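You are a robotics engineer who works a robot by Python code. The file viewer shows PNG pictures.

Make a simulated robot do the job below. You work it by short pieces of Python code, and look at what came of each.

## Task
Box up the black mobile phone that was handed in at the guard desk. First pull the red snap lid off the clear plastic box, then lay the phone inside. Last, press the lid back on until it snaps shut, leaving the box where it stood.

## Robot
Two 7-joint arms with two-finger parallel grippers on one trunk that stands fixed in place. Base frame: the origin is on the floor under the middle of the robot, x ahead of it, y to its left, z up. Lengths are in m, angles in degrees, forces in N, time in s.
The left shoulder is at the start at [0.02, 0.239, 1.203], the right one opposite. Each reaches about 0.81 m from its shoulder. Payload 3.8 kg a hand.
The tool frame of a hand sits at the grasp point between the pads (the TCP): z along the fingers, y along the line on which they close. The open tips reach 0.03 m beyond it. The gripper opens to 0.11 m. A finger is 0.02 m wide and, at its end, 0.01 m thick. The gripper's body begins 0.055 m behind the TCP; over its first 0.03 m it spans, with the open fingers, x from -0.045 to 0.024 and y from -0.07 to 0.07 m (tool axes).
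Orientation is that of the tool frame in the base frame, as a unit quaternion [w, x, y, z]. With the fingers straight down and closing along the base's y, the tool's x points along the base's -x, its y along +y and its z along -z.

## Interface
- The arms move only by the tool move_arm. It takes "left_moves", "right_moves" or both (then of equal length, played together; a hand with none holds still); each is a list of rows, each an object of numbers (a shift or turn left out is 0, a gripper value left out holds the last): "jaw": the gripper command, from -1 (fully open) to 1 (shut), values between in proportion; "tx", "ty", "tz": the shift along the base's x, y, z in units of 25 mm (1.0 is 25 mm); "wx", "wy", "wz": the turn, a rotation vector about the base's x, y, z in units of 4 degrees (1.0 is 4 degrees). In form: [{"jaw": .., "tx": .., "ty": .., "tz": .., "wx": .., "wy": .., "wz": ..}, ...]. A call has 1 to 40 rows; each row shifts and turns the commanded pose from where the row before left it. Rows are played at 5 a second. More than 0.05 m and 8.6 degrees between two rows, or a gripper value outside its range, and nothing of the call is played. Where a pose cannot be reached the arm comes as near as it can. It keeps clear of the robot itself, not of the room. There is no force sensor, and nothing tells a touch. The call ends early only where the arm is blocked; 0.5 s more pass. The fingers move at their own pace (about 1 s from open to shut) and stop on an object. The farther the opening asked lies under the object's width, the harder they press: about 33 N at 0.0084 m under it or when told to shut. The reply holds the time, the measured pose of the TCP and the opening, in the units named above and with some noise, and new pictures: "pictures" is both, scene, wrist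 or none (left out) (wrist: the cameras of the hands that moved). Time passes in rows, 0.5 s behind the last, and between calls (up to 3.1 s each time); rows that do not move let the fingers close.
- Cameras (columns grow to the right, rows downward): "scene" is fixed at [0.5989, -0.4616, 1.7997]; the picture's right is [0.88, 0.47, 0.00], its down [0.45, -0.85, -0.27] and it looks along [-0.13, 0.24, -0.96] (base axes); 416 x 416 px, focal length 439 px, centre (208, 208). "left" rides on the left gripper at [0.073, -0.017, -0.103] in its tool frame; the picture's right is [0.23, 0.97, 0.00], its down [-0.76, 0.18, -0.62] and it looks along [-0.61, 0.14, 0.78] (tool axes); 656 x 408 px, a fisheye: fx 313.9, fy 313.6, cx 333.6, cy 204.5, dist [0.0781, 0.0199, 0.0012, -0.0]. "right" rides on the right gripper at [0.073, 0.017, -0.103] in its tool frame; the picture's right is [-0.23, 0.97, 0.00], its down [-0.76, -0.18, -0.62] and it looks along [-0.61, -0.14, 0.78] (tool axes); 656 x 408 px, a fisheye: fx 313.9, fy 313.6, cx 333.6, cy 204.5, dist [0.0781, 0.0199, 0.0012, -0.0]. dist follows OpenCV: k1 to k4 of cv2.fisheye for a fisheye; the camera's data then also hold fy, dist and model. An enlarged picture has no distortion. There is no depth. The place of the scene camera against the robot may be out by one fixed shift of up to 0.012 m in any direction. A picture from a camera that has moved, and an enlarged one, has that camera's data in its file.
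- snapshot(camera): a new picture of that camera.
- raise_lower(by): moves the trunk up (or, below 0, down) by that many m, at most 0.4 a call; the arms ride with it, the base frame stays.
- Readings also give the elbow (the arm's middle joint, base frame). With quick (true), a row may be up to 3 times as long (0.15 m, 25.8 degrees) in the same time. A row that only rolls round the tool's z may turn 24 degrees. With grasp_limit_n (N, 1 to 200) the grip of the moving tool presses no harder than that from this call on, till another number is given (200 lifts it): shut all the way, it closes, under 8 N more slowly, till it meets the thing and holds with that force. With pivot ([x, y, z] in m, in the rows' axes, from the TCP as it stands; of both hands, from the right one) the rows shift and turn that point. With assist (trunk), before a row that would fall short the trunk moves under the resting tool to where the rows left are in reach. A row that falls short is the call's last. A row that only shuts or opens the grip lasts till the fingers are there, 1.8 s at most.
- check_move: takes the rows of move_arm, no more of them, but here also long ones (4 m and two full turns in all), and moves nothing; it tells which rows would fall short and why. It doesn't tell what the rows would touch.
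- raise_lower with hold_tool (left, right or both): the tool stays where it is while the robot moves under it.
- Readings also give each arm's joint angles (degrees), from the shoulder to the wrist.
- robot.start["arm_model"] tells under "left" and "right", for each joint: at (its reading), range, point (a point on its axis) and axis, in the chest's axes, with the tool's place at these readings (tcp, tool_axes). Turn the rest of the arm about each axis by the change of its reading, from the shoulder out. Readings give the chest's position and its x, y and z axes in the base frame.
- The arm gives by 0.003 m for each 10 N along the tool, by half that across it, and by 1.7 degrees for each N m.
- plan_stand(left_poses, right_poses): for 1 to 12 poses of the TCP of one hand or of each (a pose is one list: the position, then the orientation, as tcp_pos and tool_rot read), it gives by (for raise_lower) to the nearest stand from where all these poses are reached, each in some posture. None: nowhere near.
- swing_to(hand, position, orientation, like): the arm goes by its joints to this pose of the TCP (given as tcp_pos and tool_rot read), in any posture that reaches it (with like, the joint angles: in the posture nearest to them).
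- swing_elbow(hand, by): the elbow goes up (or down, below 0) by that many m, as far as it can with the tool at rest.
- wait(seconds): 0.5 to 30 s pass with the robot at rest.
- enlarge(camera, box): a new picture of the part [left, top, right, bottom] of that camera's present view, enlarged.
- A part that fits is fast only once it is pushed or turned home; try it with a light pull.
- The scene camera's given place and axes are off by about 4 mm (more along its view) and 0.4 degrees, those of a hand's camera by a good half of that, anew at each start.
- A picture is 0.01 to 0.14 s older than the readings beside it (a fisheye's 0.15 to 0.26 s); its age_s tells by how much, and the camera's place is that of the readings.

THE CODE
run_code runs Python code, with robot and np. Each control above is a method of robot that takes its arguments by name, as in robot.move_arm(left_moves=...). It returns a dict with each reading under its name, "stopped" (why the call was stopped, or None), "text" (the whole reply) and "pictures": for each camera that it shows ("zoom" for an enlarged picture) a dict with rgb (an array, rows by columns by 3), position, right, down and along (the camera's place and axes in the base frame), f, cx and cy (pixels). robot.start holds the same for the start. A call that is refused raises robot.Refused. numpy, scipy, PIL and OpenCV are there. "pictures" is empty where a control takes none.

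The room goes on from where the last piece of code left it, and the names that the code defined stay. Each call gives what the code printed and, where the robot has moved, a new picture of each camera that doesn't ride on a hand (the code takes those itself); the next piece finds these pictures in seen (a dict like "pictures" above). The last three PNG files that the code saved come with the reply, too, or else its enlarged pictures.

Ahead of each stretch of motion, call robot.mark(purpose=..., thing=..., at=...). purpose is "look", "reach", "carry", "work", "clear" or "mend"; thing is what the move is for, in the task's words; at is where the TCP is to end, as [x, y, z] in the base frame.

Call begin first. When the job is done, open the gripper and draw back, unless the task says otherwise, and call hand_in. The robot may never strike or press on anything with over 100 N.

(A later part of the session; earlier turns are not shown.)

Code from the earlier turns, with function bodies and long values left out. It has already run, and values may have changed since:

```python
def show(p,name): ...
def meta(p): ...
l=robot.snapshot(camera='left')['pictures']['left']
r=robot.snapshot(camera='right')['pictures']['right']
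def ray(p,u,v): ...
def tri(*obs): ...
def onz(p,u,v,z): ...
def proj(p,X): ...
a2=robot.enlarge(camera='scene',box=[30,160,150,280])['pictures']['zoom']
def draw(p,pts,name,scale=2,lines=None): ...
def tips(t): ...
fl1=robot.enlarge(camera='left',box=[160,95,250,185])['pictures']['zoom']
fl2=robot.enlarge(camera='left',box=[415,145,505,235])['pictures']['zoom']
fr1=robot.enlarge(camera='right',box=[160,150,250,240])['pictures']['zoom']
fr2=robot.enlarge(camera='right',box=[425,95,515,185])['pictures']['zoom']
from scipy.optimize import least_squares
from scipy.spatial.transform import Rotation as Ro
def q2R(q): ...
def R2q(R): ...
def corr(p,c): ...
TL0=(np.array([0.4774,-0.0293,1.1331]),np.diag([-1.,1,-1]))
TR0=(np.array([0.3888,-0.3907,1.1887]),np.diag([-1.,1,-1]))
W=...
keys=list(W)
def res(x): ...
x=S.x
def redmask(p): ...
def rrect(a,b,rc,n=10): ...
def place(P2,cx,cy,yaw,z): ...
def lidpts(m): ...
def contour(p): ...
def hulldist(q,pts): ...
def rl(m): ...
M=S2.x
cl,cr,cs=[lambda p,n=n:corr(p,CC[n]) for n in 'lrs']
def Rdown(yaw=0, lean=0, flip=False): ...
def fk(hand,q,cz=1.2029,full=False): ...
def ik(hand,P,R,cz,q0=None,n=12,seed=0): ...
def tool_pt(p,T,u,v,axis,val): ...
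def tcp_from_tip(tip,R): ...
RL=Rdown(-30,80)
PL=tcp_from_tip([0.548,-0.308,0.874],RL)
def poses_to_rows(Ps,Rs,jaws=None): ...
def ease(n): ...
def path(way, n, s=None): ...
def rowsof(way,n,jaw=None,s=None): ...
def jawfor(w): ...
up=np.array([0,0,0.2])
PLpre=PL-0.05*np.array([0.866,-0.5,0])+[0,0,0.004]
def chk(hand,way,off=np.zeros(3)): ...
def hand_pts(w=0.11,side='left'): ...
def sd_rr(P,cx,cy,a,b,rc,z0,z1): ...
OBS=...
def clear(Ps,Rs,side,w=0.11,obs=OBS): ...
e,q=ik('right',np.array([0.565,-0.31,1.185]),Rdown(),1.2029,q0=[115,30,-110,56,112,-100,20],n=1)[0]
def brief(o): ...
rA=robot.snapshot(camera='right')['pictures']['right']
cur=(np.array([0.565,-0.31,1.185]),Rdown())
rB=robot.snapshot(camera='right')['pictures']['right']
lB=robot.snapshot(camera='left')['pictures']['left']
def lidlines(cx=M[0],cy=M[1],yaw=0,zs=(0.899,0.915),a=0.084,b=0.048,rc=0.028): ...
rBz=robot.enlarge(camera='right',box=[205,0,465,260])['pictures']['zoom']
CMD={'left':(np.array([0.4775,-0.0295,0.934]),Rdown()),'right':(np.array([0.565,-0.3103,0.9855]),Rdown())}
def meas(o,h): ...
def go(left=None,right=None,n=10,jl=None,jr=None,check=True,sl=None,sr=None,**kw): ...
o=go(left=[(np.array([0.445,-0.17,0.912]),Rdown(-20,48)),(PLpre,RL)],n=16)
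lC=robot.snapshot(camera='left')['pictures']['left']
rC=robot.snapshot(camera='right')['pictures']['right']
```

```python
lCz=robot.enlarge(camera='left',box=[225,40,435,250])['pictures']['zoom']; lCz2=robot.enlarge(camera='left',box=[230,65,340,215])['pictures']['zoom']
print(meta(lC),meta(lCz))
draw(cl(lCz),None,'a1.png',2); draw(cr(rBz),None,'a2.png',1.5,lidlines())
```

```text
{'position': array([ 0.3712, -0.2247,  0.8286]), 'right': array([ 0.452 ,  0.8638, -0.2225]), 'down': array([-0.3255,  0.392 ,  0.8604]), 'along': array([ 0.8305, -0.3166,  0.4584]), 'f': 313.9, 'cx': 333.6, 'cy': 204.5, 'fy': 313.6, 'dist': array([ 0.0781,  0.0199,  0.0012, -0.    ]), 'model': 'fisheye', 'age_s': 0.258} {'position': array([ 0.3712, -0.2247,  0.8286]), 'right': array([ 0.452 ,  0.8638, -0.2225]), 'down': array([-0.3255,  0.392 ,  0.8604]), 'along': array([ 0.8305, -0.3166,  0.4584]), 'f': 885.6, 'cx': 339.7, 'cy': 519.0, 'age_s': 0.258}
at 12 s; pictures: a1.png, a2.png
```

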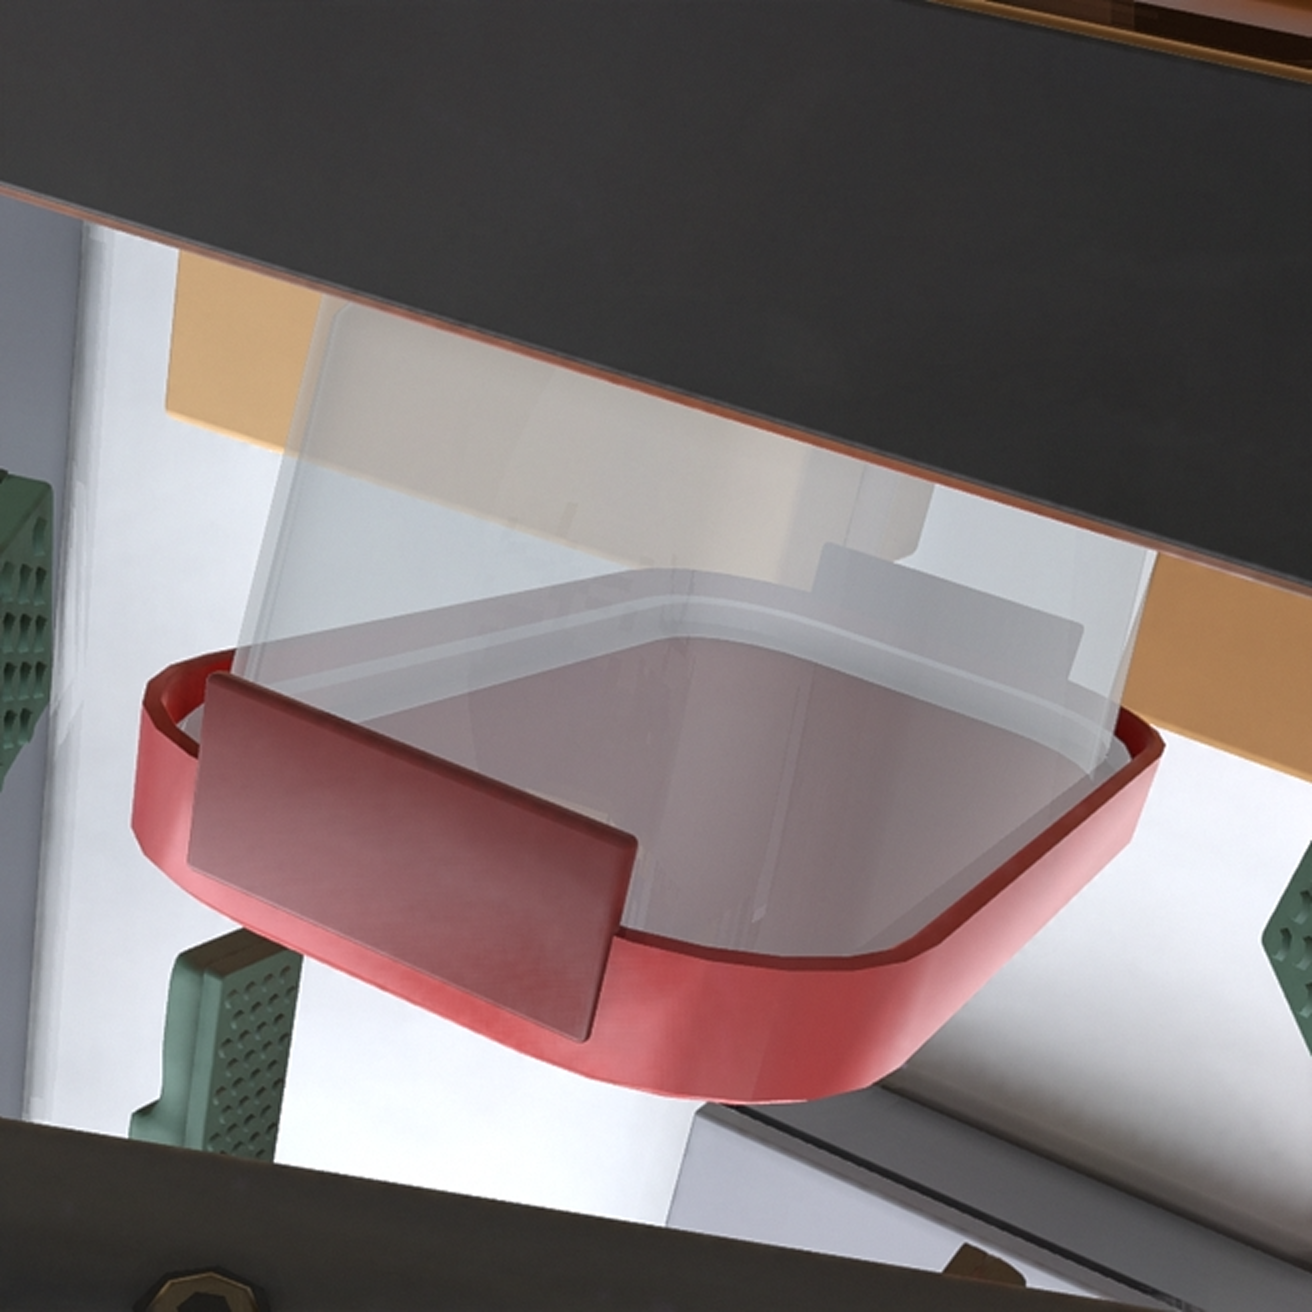

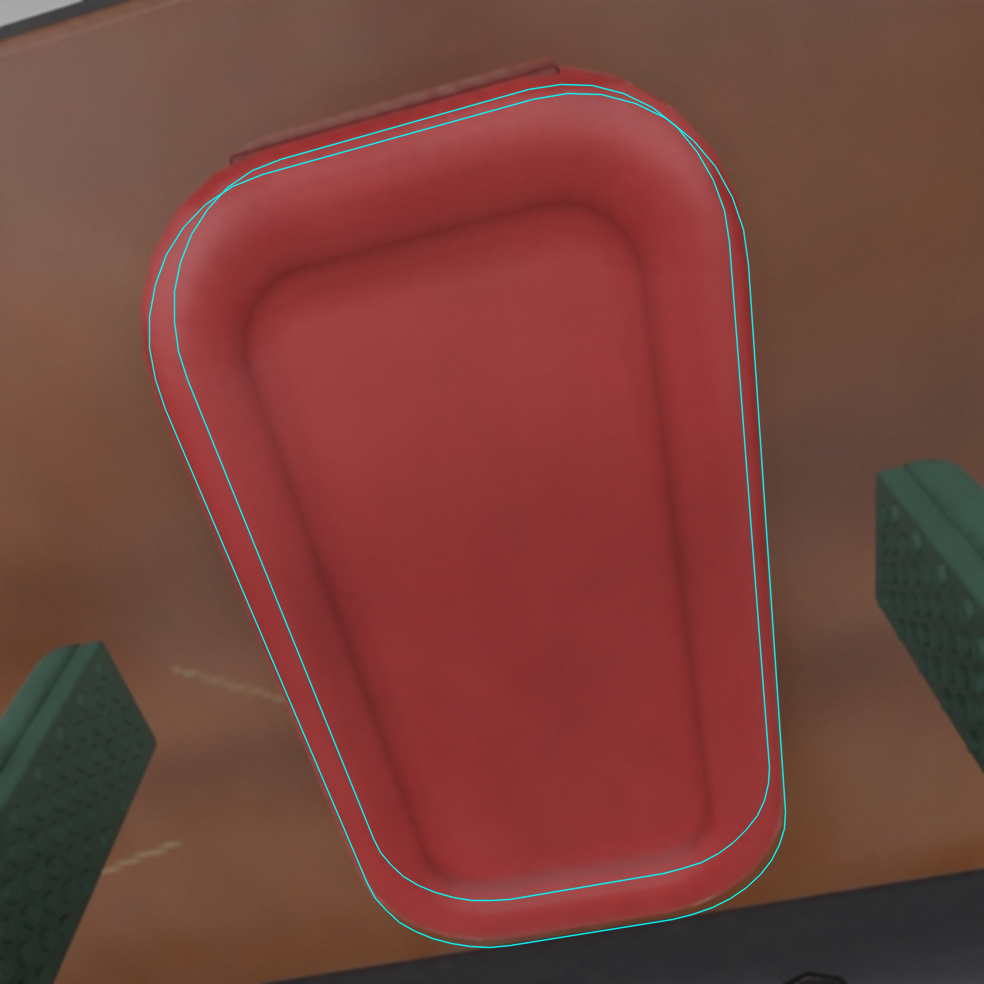

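```python
def h(u,v,s): return ((u+.5)/s-.5,(v+.5)/s-.5)
SN={}  # snapshot id by picture position
def sid(p): return tuple(np.round(p['position'],4))
W['f1']+= [('l',lCz,*h(187,863,2)),('r',rBz,*h(231,161,1.5))]
W['f2']+= [('l',lCz,*h(581,1042,2)),('r',rBz,*h(559,70,1.5))]
W['f3']+= [('l',lCz,*h(210,674,2))]
W['f4']+= [('l',lCz,*h(626,842,2))]
W['d1']+= [('r',rBz,*h(173,668,1.5))]
W['d4']+= [('r',rBz,*h(180,843,1.5))]
ids=sorted({sid(p) for k in W for n,p,u,v in W[k] if n!='s'}); print(ids)
TRC=(np.array([0.5645,-0.3106,0.9858]),Rdown())
def res2(x):
    c={'l':x[0:6],'r':x[6:12],'s':x[12:18]}
    w,zt,yt,ya,yb,zs,xs,zd,zph=x[18:27]; nW=len(keys)*3; X=x[27:27+nW].reshape(-1,3); N=x[27+nW:].reshape(-1,6); o=[]
    def cam(n,p): return corr(p,c[n]+(N[ids.index(sid(p))] if n!='s' else 0))
    for k,P in zip(keys,X):
        for n,p,u,v in W[k]:
            o+=list((proj(cam(n,p),P)[0]-[u,v])/(3 if k[0]=='d' else 1.5))
        if k[0]=='d': o.append((P[2]-zd)/0.0002)
        if k[0]=='p': o.append((P[2]-zph)/0.0002)
    # finger corners and screws in the nominal tool frame
    for n,p,sx,sy,u,v in [('l',fl1,1,-1,499,165),('l',fl1,-1,-1,498,397),('l',fl2,1,1,230,121),('l',fl2,-1,1,126,318),('r',fr1,1,-1,441,112),('r',fr1,-1,-1,549,313),('r',fr2,1,1,162,179),('r',fr2,-1,1,161,412)]:
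        T=TL0 if n=='l' else TR0
        o+=list((proj(cam(n,p),T[0]+T[1]@[sx*w,sy*yt,zt])[0]-[u,v])/4)
    for n,T,p,L in [('l',TL0,l,[(310,467),(502,504),(941,566),(1068,578)]),('r',TR0,r,[(254,611),(388,603),(865,540),(1072,498)])]:
        for y,(u,v) in zip([-ya,-yb,yb,ya],L):
            o+=list((proj(cam(n,p),T[0]+T[1]@[xs,y,zs])[0]-[u/2-.25,v/2-.25])/1.0)
    for T,p,P,u,v in [(TR0,a2,(-w,-yt,zt),407/2,686/2),(TR0,a2,(-w,yt,zt),682/2,235/2)]:
        o+=list((proj(corr(p,c['s']),T[0]+T[1]@np.array(P))[0]-[u,v])/2.5)
    o+=list((proj(cam('l',lCz),TRC[0]+TRC[1]@np.array([w,-yt,zt]))[0]-h(219,972,2))/3)
    for n in 'lr': o+=list(c[n][:3]/0.002)+list(c[n][3:]/np.radians(0.25))
    o+=list(c['s'][:3]/0.007)+list(c['s'][3:]/np.radians(0.4))
    for a in N: o+=list(a[:3]/0.0006)+list(a[3:]/np.radians(0.12))
    o+=[(w-0.01)/0.001,(zt-0.03)/0.001,(yt-0.055)/0.001,(xs-0.024)/0.003]
    return np.array(o)
S=least_squares(res2,np.r_[x,np.zeros(6*len(ids))],x_scale=0.001); x2=S.x
print(S.cost,len(S.fun))
for i,n in enumerate('lrs'): print(n,x2[6*i:6*i+3],np.degrees(x2[6*i+3:6*i+6]))
print(x2[18:27]); nW=len(keys)*3
for k,P in zip(keys,x2[27:27+nW].reshape(-1,3)): print(k,P)
NN=x2[27+nW:].reshape(-1,6); print(np.c_[NN[:,:3]*1000,np.degrees(NN[:,3:])])
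CC={'l':x2[0:6].copy(),'r':x2[6:12].copy(),'s':x2[12:18].copy()}
pl=corr(lCz,CC['l']+NN[ids.index(sid(lCz))])
def onplane(p,u,v,axis,val):
    o,d=ray(p,u,v);return o+d*(val-o[axis])/d[axis]
print('far flap',onz(pl,*h(826,543,2),x2[27+8]),onz(pl,*h(1081,624,2),x2[27+8]))
print('skirt bottom',onplane(pl,*h(612,934,2),0,x2[27]+0.001), 'top',onplane(pl,*h(440,1010,2),0,x2[27]+0.003))
print('wall silhouettes')
for uv in [(320,297),(232,668)]: print(onplane(pl,*h(*uv,2),0,0.525))
for uv in [(1155,553),(1120,705)]: print(onplane(pl,*h(*uv,2),0,0.652))
print('desk edge',onplane(pl,*h(600,380,2),0,0.48))
```

```text
[(np.float64(0.3175), np.float64(-0.3738), np.float64(1.2916)), (np.float64(0.3712), np.float64(-0.2247), np.float64(0.8286)), (np.float64(0.4035), np.float64(-0.0455), np.float64(1.2362)), (np.float64(0.4916), np.float64(-0.294), np.float64(1.0882))]
20.138332869606987 186
l [-0.0023  0.0032 -0.0024] [-0.0124 -0.057   0.0901]
r [ 0.001  -0.0008  0.002 ] [ 0.0107 -0.1949  0.0322]
s [ 0.0014 -0.0007  0.0049] [0.2781 0.2217 0.2174]
[ 0.0097  0.0298  0.0558  0.046   0.0253 -0.0639  0.0232  0.8493  0.8658]
f1 [ 0.505  -0.3348  0.9122]
f2 [ 0.5051 -0.2857  0.9119]
f3 [ 0.5048 -0.3351  0.8917]
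f4 [ 0.5049 -0.2858  0.8907]
p1 [ 0.6205 -0.5017  0.8658]
p2 [ 0.6528 -0.49    0.8658]
p3 [ 0.6645 -0.522   0.8658]
p4 [ 0.6322 -0.5339  0.8658]
p5 [ 0.5827 -0.5328  0.8658]
p6 [ 0.5806 -0.5225  0.8658]
d1 [ 0.6177 -0.411   0.8493]
d2 [ 0.6404 -0.3756  0.8494]
d3 [ 0.6881 -0.4839  0.8493]
d4 [ 0.678  -0.4349  0.8494]
[[-0.0356 -0.558  -0.1445  0.0843 -0.0714  0.0205]
 [ 0.7472  0.474  -0.1195 -0.0488  0.1008 -0.0481]
 [-0.9573 -0.1881 -0.097   0.046  -0.1139  0.0688]
 [ 0.1219  0.4889  0.3252 -0.0818  0.0265 -0.0131]]
far flap [ 0.6582 -0.3312  0.8917] [ 0.6626 -0.2857  0.8917]
skirt bottom [ 0.506  -0.2858  0.9005] top [ 0.508  -0.3036  0.9174]
wall silhouettes
[ 0.525  -0.3419  0.8569]
[ 0.525  -0.3477  0.8984]
[ 0.652  -0.2761  0.8757]
[ 0.652  -0.2733  0.8996]
desk edge [ 0.48   -0.2844  0.849 ]
at 12 s; pictures: none, as the robot has not moved
```

```python
PL=tcp_from_tip([0.5503,-0.3108,0.874],RL)
PR=np.array([0.565,-0.3104,0.932])
robot.mark(purpose='reach',thing='red snap lid and clear plastic box',at=[float(a) for a in PR])
o=go(left=[(PL,RL)],right=[(PR,Rdown())],n=8)
if o:
    lD=robot.snapshot(camera='left')['pictures']['left']; rD=robot.snapshot(camera='right')['pictures']['right']
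    draw(cl(lD),None,'a1.png',2); draw(cr(rD),None,'a2.png',2,lidlines(0.589,-0.3104))
```

```text
left [ 0.5245 -0.2959  0.8791] err mm [-0.2  0.1 -0.1] deg [ 0.17  0.28 -0.03] w 0.1099 [81.8, -22.7, -98.2, 60.4, 2.7, -53.2, 92.4]
right [ 0.5658 -0.3101  0.9313] err mm [ 0.8  0.3 -0.7] deg [0.   0.   0.11] w 0.11 [108.8, 36.3, -103.0, 61.7, 104.1, -95.7, 24.3]
t 13.8 stopped None chest [0.0004, 0.0003, 1.0029]
at 14 s; pictures: scene, a1.png, a2.png
```

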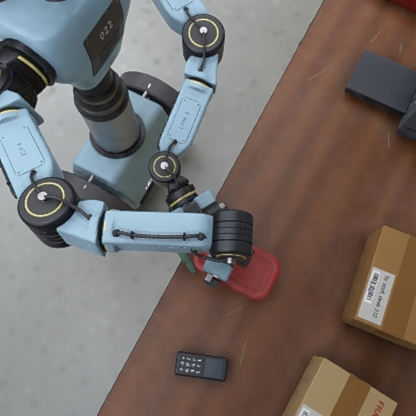

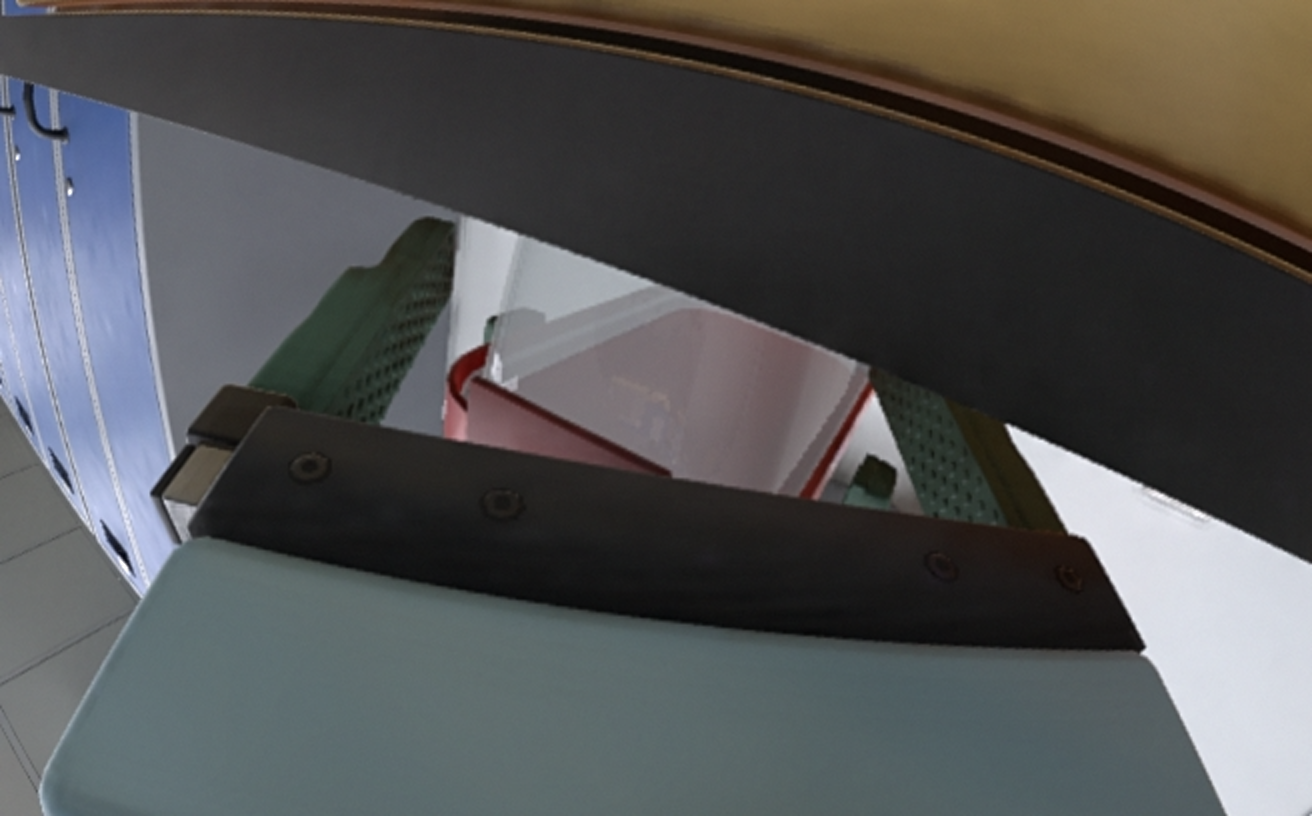

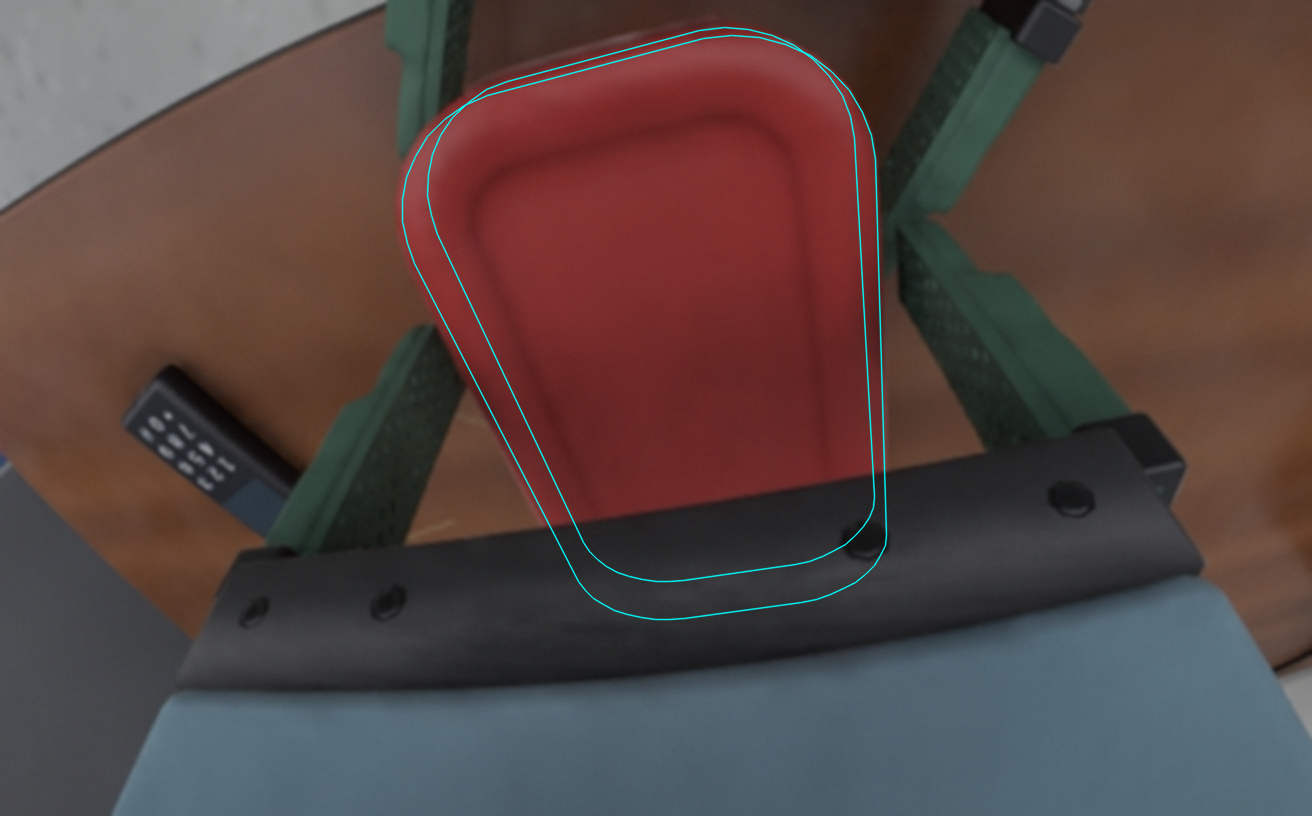

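```python
robot.mark(purpose='reach',thing='red snap lid and clear plastic box',at=[float(a) for a in PR])
o=robot.move_arm(right_moves=[{'jaw':1},{'jaw':1}],left_moves=[{'jaw':-1},{'jaw':1}]); brief(o)
lE=robot.snapshot(camera='left')['pictures']['left']; rE=robot.snapshot(camera='right')['pictures']['right']
rEz=robot.enlarge(camera='right',box=[180,0,460,280])['pictures']['zoom']
draw(cl(lE),None,'a1.png',2); draw(cr(rE),None,'a2.png',2,lidlines(0.589,-0.3104))
```

```text
t 15.3
stopped None
left_tcp_pos [0.5264, -0.2946, 0.8788]
left_tool_rot [0.623, 0.191, 0.741, -0.164]
left_gripper_width 0.0828
left_joint angles [81.4, -22.9, -98.1, 60.1, 1.9, -54.0, 93.0]
left_elbow [0.3003, 0.0883, 0.9585]
right_tcp_pos [0.5659, -0.3118, 0.9327]
right_tool_rot [-0.001, 0.003, 1.0, -0.001]
right_gripper_width 0.0967
right_joint angles [108.8, 36.2, -103.1, 61.5, 104.0, -95.8, 24.5]
right_elbow [0.2843, -0.4053, 1.0816]
chest position [0.0004, 0.0003, 1.0029]
at 15 s; pictures: scene, a1.png, a2.png
```

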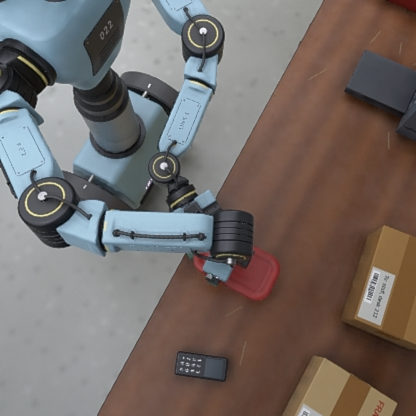

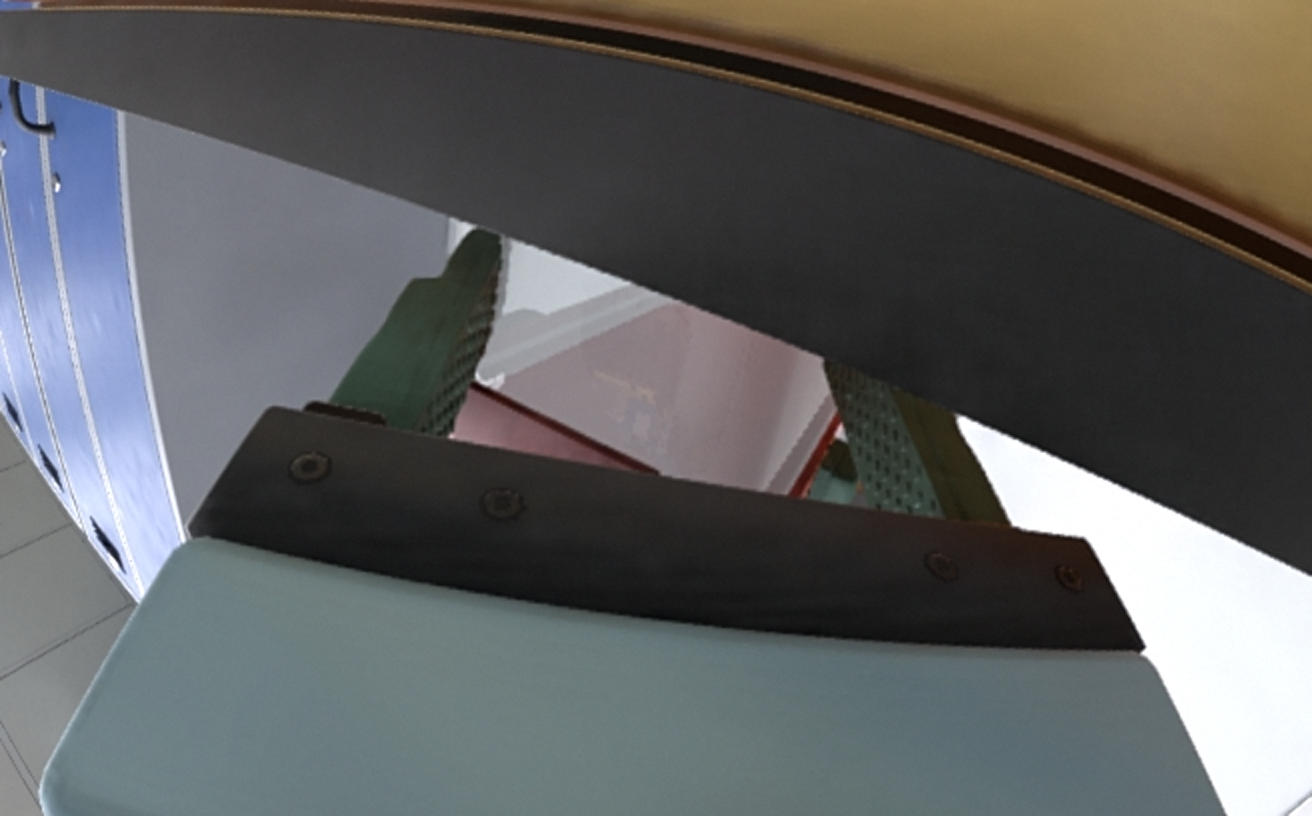

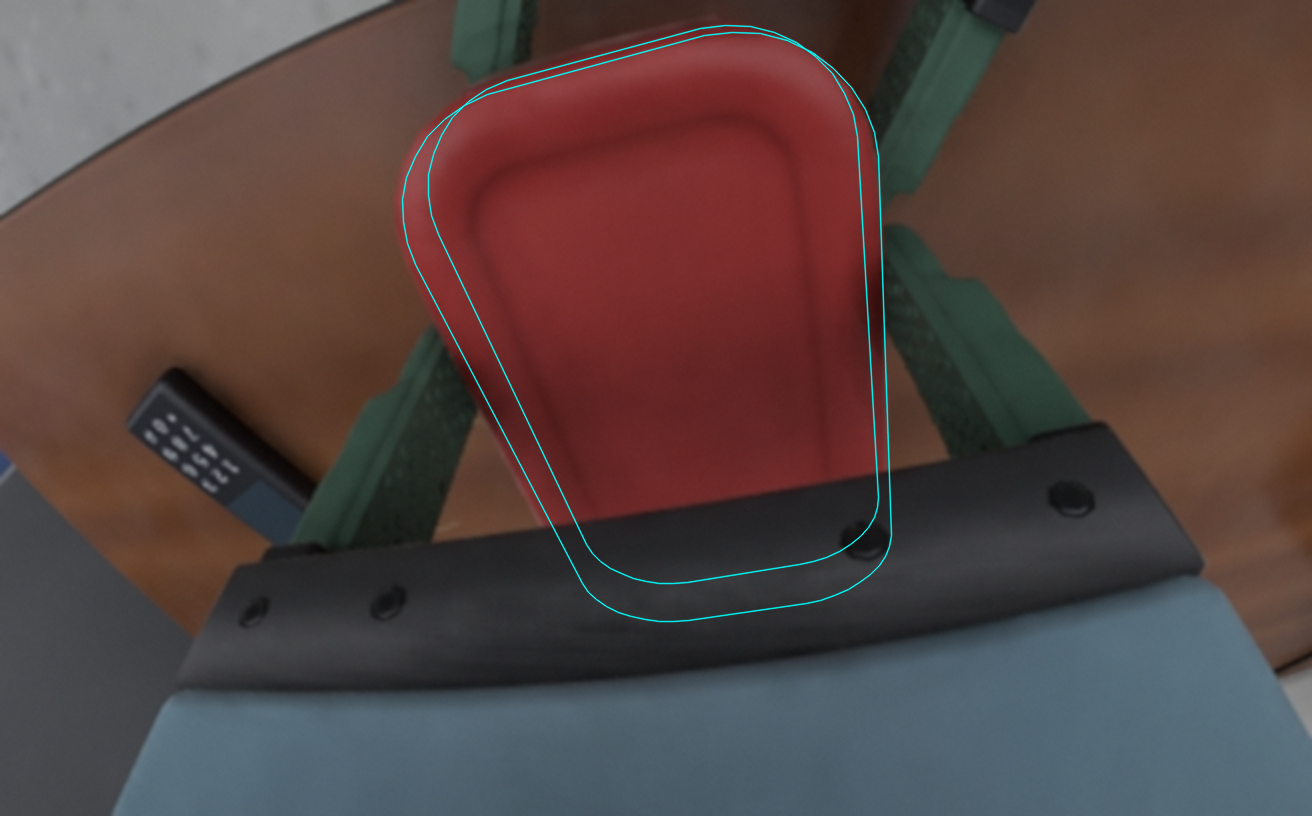

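```python
robot.mark(purpose='work',thing='red snap lid',at=[0.565,-0.3104,0.954])
PL2=PL+[0.002,0.003,0]
o=go(left=[(PL2,RL),(PL2+[0,0,-0.0005],RL)],right=[(PR+[0,0,0.022],Rdown())],n=8,sl=[0,0.2,1])
brief(o)
lF=robot.snapshot(camera='left')['pictures']['left']; rF=robot.snapshot(camera='right')['pictures']['right']
draw(cl(lF),None,'a1.png',2); draw(cr(rF),None,'a2.png',2,lidlines(0.589,-0.3104,zs=(0.921,0.937)))
```

```text
left [ 0.5247 -0.2945  0.8784] err mm [-2.  -1.5 -0.3] deg [-0.35 -0.32 -0.19] w 0.0807 [81.1, -22.2, -98.3, 60.8, 1.0, -53.2, 93.3]
right [ 0.5656 -0.3091  0.9529] err mm [ 0.6  1.3 -1.1] deg [0.   0.   0.11] w 0.0967 [110.8, 35.1, -103.6, 59.6, 105.3, -97.4, 23.4]
t 17.4 stopped None chest [0.0001, 0.0002, 1.0047]
t 17.4
stopped None
left_tcp_pos [0.5247, -0.2945, 0.8784]
left_tool_rot [0.623, 0.198, 0.737, -0.169]
left_gripper_width 0.0807
left_joint angles [81.1, -22.2, -98.3, 60.8, 1.0, -53.2, 93.3]
left_elbow [0.3025, 0.092, 0.958]
right_tcp_pos [0.5656, -0.3091, 0.9529]
right_tool_rot [0.0, -0.001, 1.0, 0.0]
right_gripper_width 0.0967
right_joint angles [110.8, 35.1, -103.6, 59.6, 105.3, -97.4, 23.4]
right_elbow [0.2838, -0.4003, 1.095]
chest position [0.0001, 0.0002, 1.0047]
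at 17 s; pictures: scene, a1.png, a2.png
```

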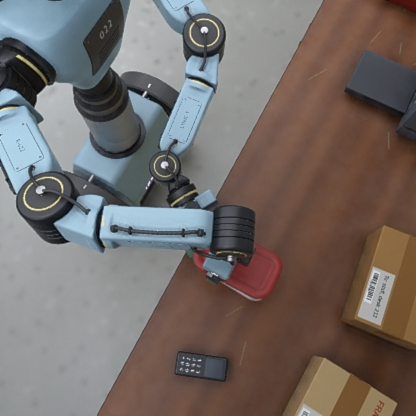

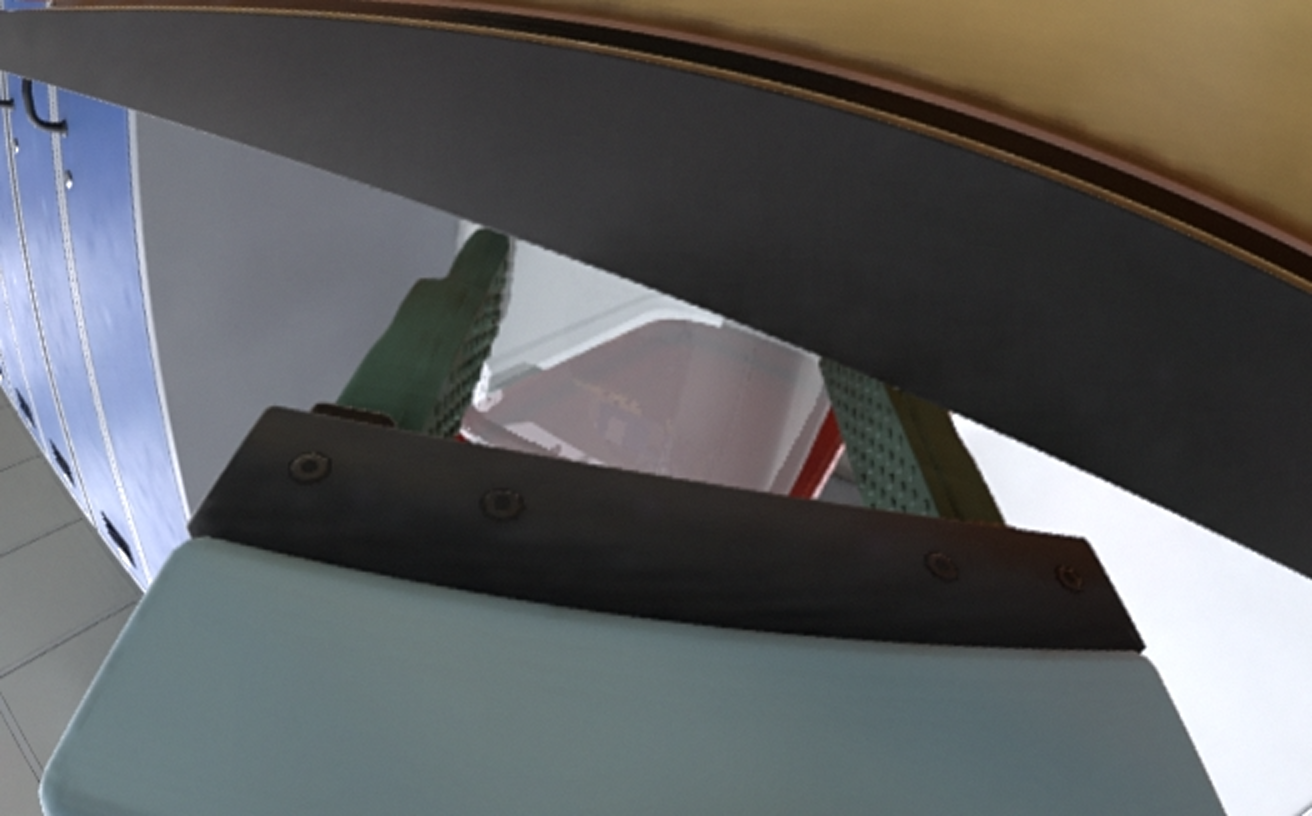

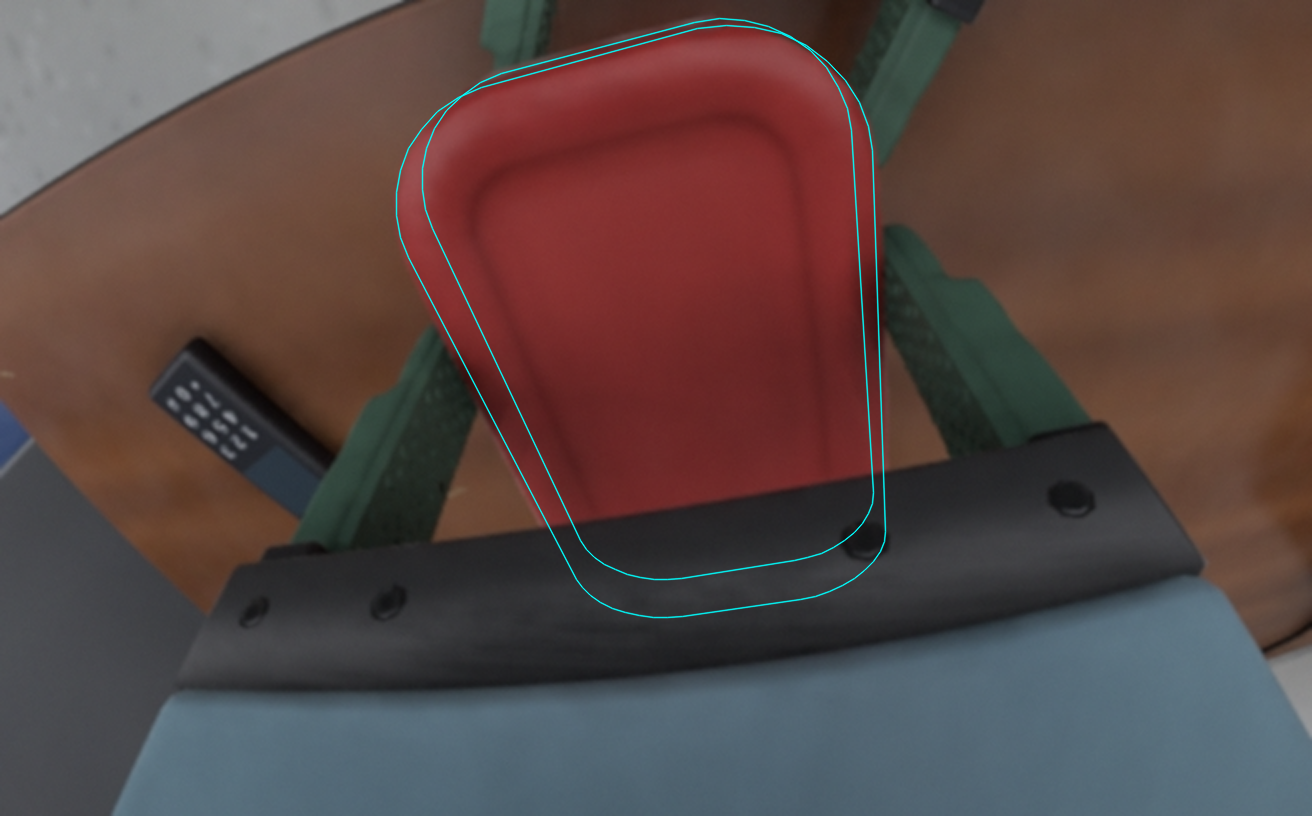

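```python
sF=robot.enlarge(camera='scene',box=[180,205,295,320])['pictures']['zoom']
lFz=robot.enlarge(camera='left',box=[220,90,440,270])['pictures']['zoom']
draw(cs(sF),None,'a1.png',2.5,lidlines(0.589,-0.3104,zs=(0.912,),a=0.08,b=0.045,rc=0.025)); draw(cl(lFz),None,'a2.png',2)
```

```text
at 17 s; pictures: a1.png, a2.png
```

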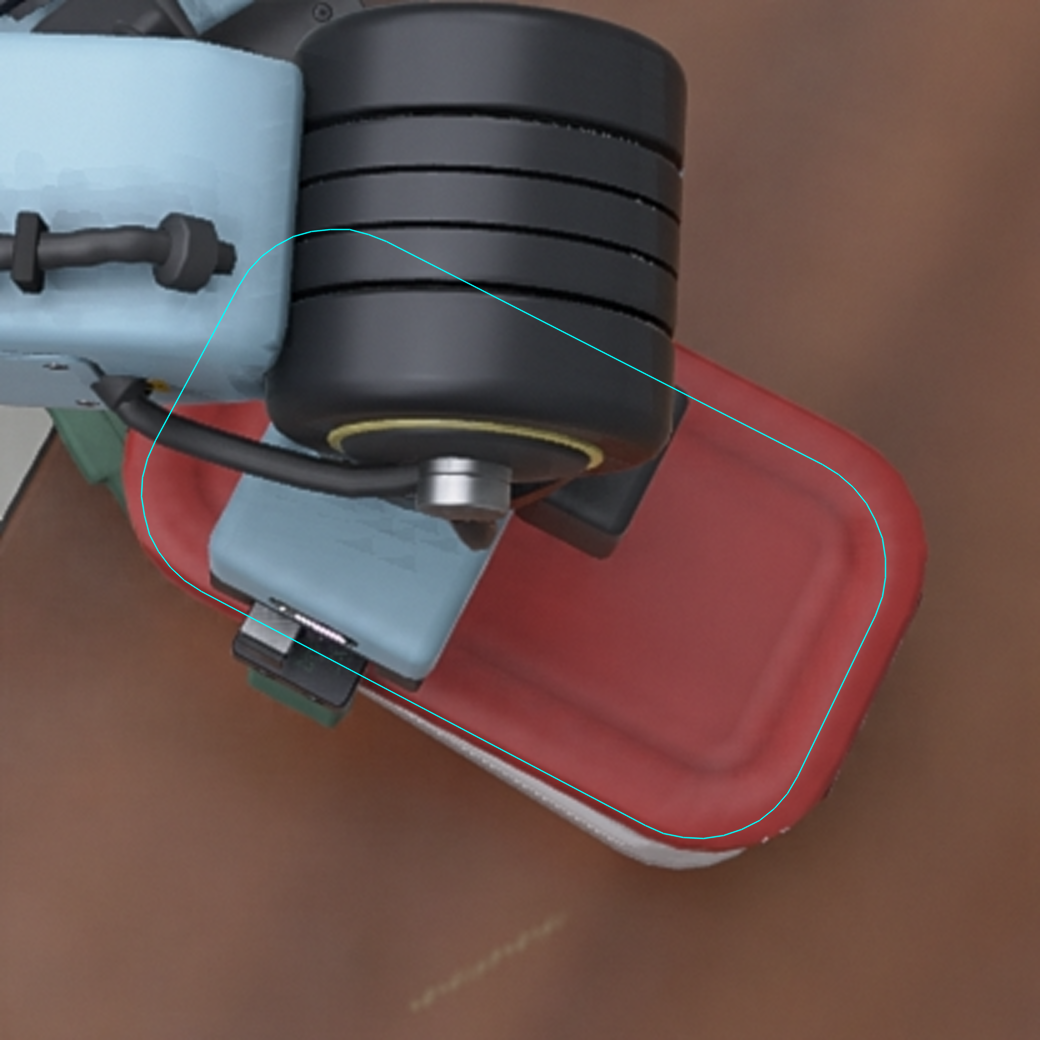

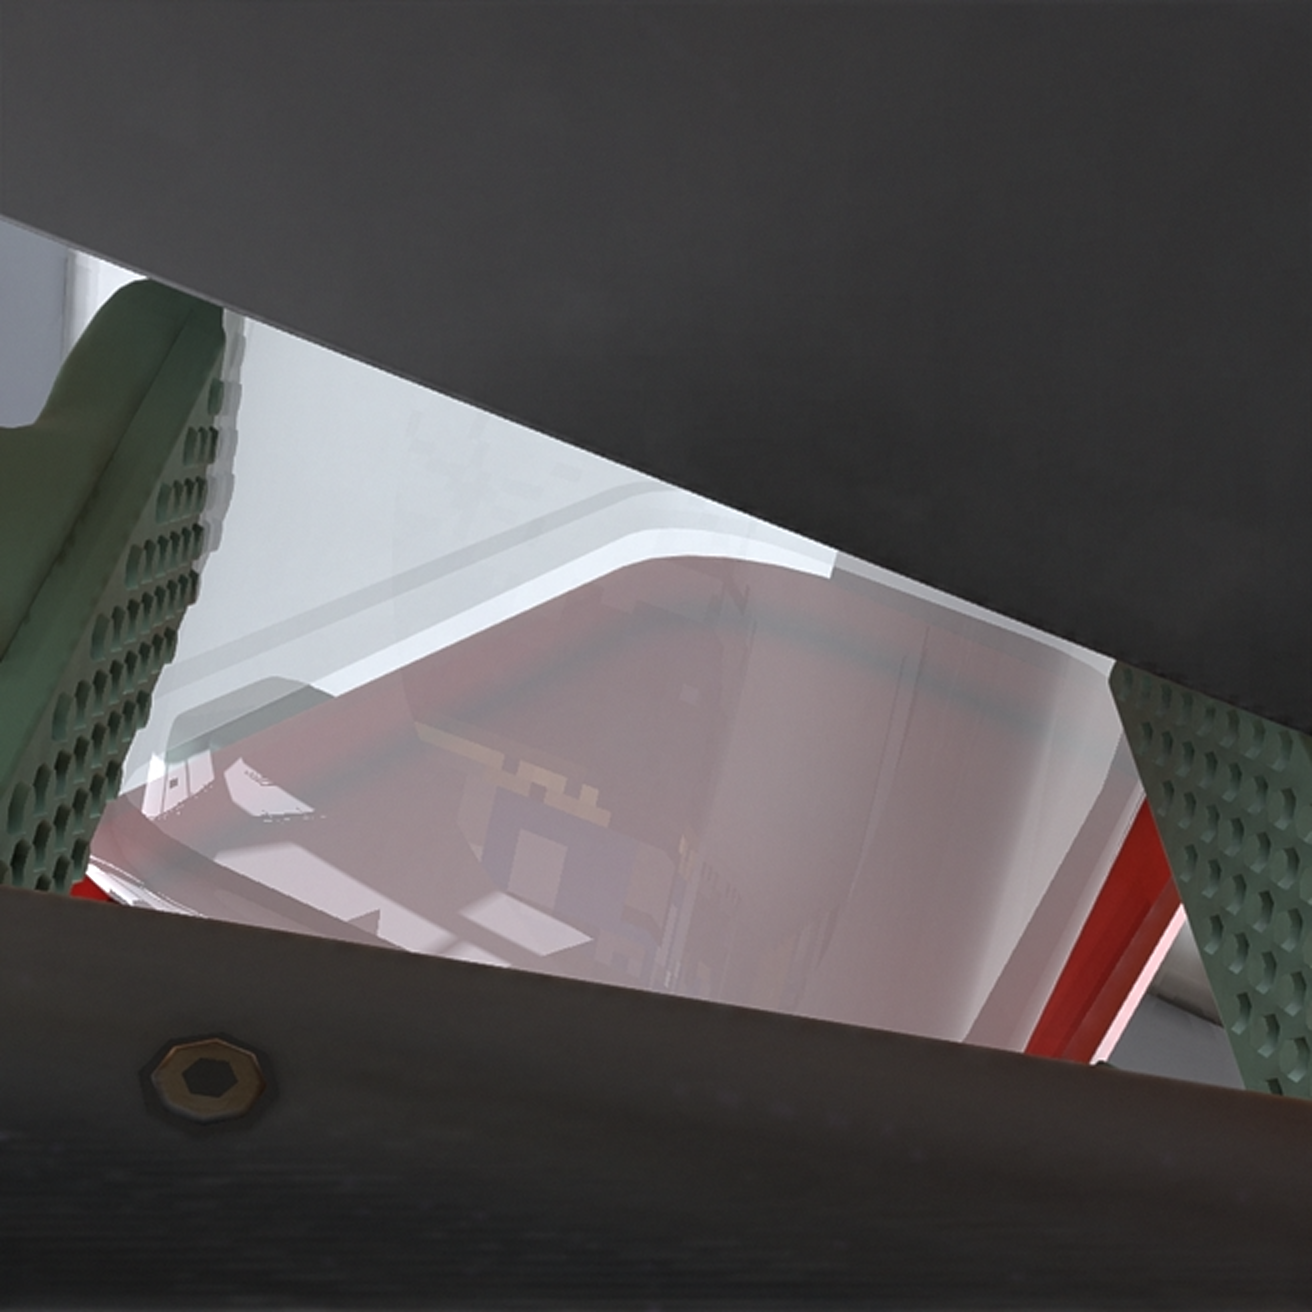

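```python
PLpark=np.array([0.43,-0.05,0.935]); RLpark=Rdown(-55,60)
dL=np.array([0.866,-0.5,0])
wl=[(CMD['left'][0]-0.055*dL+[0,0,0.005],RL),(np.array([0.44,-0.19,0.905]),Rdown(-38,74)),(PLpark,RLpark)]
print(clear(*path([CMD['left']]+wl,14),'left',obs={'desk':OBS['desk'],'body':(0.588,-0.313,0.076,0.041,0.02,0.85,0.9),'rim':(0.588,-0.313,0.082,0.047,0.025,0.903,0.914)}))
robot.mark(purpose='clear',thing='clear plastic box',at=[float(a) for a in PLpark])
o=robot.move_arm(left_moves=[{'jaw':-1}])
o=go(left=wl,right=[(np.array([0.565,-0.3104,0.972]),Rdown())],n=14)
```

```text
{('f+', 'desk'): (0.0137, 0), ('f+', 'body'): (0.011, 0), ('f+', 'rim'): (0.0202, 0), ('f-', 'desk'): (0.0137, 0), ('f-', 'body'): (0.0022, 0), ('f-', 'rim'): (0.0155, 0), ('body', 'desk'): (0.0146, 0)}
left [ 0.4306 -0.0513  0.9349] err mm [ 0.6 -1.3 -0.1] deg [ 0.09  0.18 -0.02] w 0.11 [105.3, 30.6, -101.5, 122.0, 47.0, -37.7, 64.8]
right [ 0.5641 -0.3104  0.9723] err mm [-0.9  0.   0.3] deg [0.   0.   0.11] w 0.0967 [112.7, 34.2, -104.2, 57.8, 106.5, -99.0, 22.5]
t 21.4 stopped None chest [0.0002, 0.0001, 1.0044]
at 21 s; pictures: scene
```

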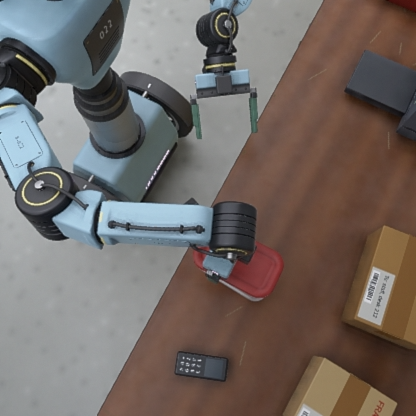

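```python
lG=robot.snapshot(camera='left')['pictures']['left']
c=proj(cl(lG),[0.589,-0.31,0.905])[0]; print(c)
lGz=robot.enlarge(camera='left',box=[int(c[0]-80),int(c[1]-80),int(c[0]+80),int(c[1]+80)])['pictures']['zoom']
draw(cl(lG),None,'a1.png',1); draw(cl(lGz),None,'a2.png',2)
```

```text
[300.5289 141.0505]
at 21 s; pictures: a1.png, a2.png
```

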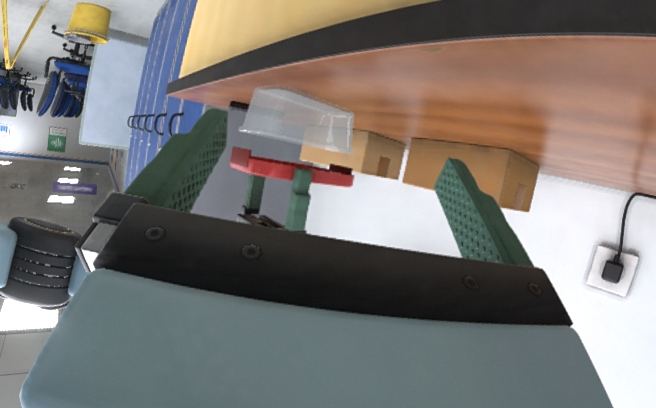

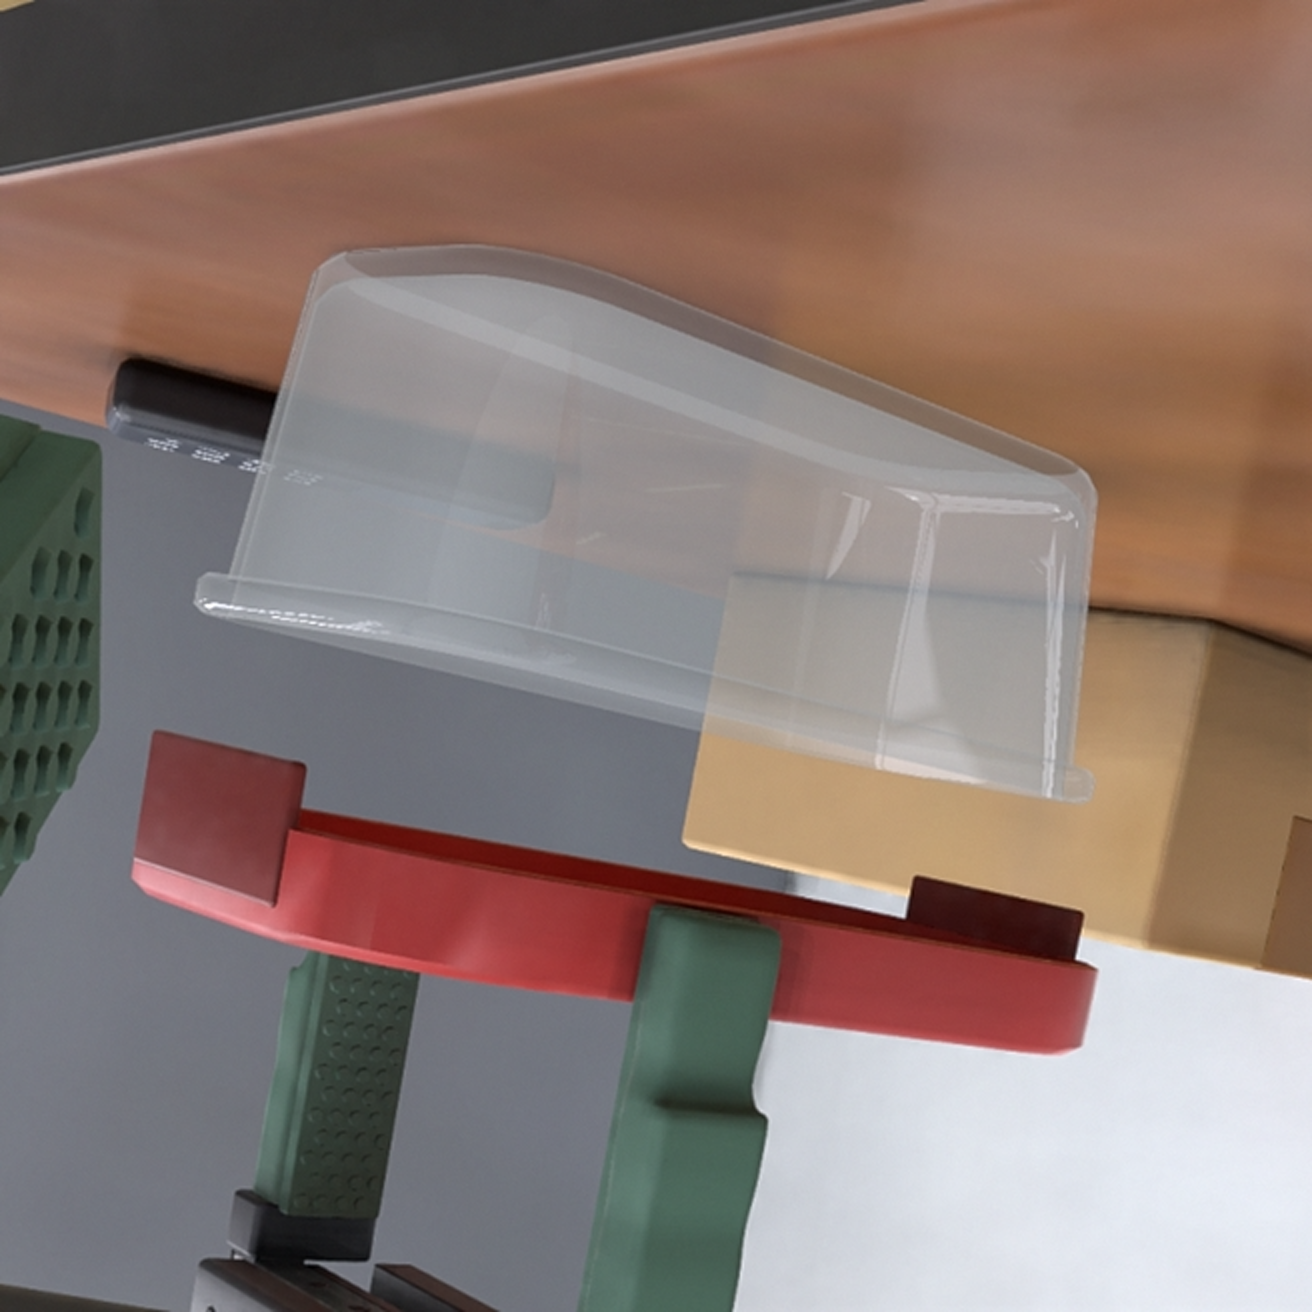

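```python
PS=np.array([0.565,-0.17,0.882])
robot.mark(purpose='carry',thing='red snap lid',at=[float(a) for a in PS])
w=[(np.array([0.565,-0.215,0.968]),Rdown()),(np.array([0.565,-0.174,0.935]),Rdown()),(np.array([0.565,-0.17,0.896]),Rdown()),(PS,Rdown())]
o=go(right=w,n=14,sr=[0,0.38,0.62,0.84,1])
lH=robot.snapshot(camera='left')['pictures']['left']
c=proj(cl(lH),[0.589,-0.17,0.86])[0]; print(c)
lHz=robot.enlarge(camera='left',box=[int(c[0]-100),max(0,int(c[1]-100)),int(c[0]+100),max(0,int(c[1]-100))+200])['pictures']['zoom']
draw(cl(lHz),None,'a2.png',2)
```

```text
right [ 0.566  -0.1706  0.8899] err mm [ 1.  -0.6  7.9] deg [0.   0.   0.11] w 0.0967 [105.2, 23.1, -104.2, 64.8, 106.1, -88.8, 39.7]
t 24.4 stopped None chest [-0.0019, -0.0, 1.0042]
[388.9209 108.7829]
at 24 s; pictures: scene, a2.png
```

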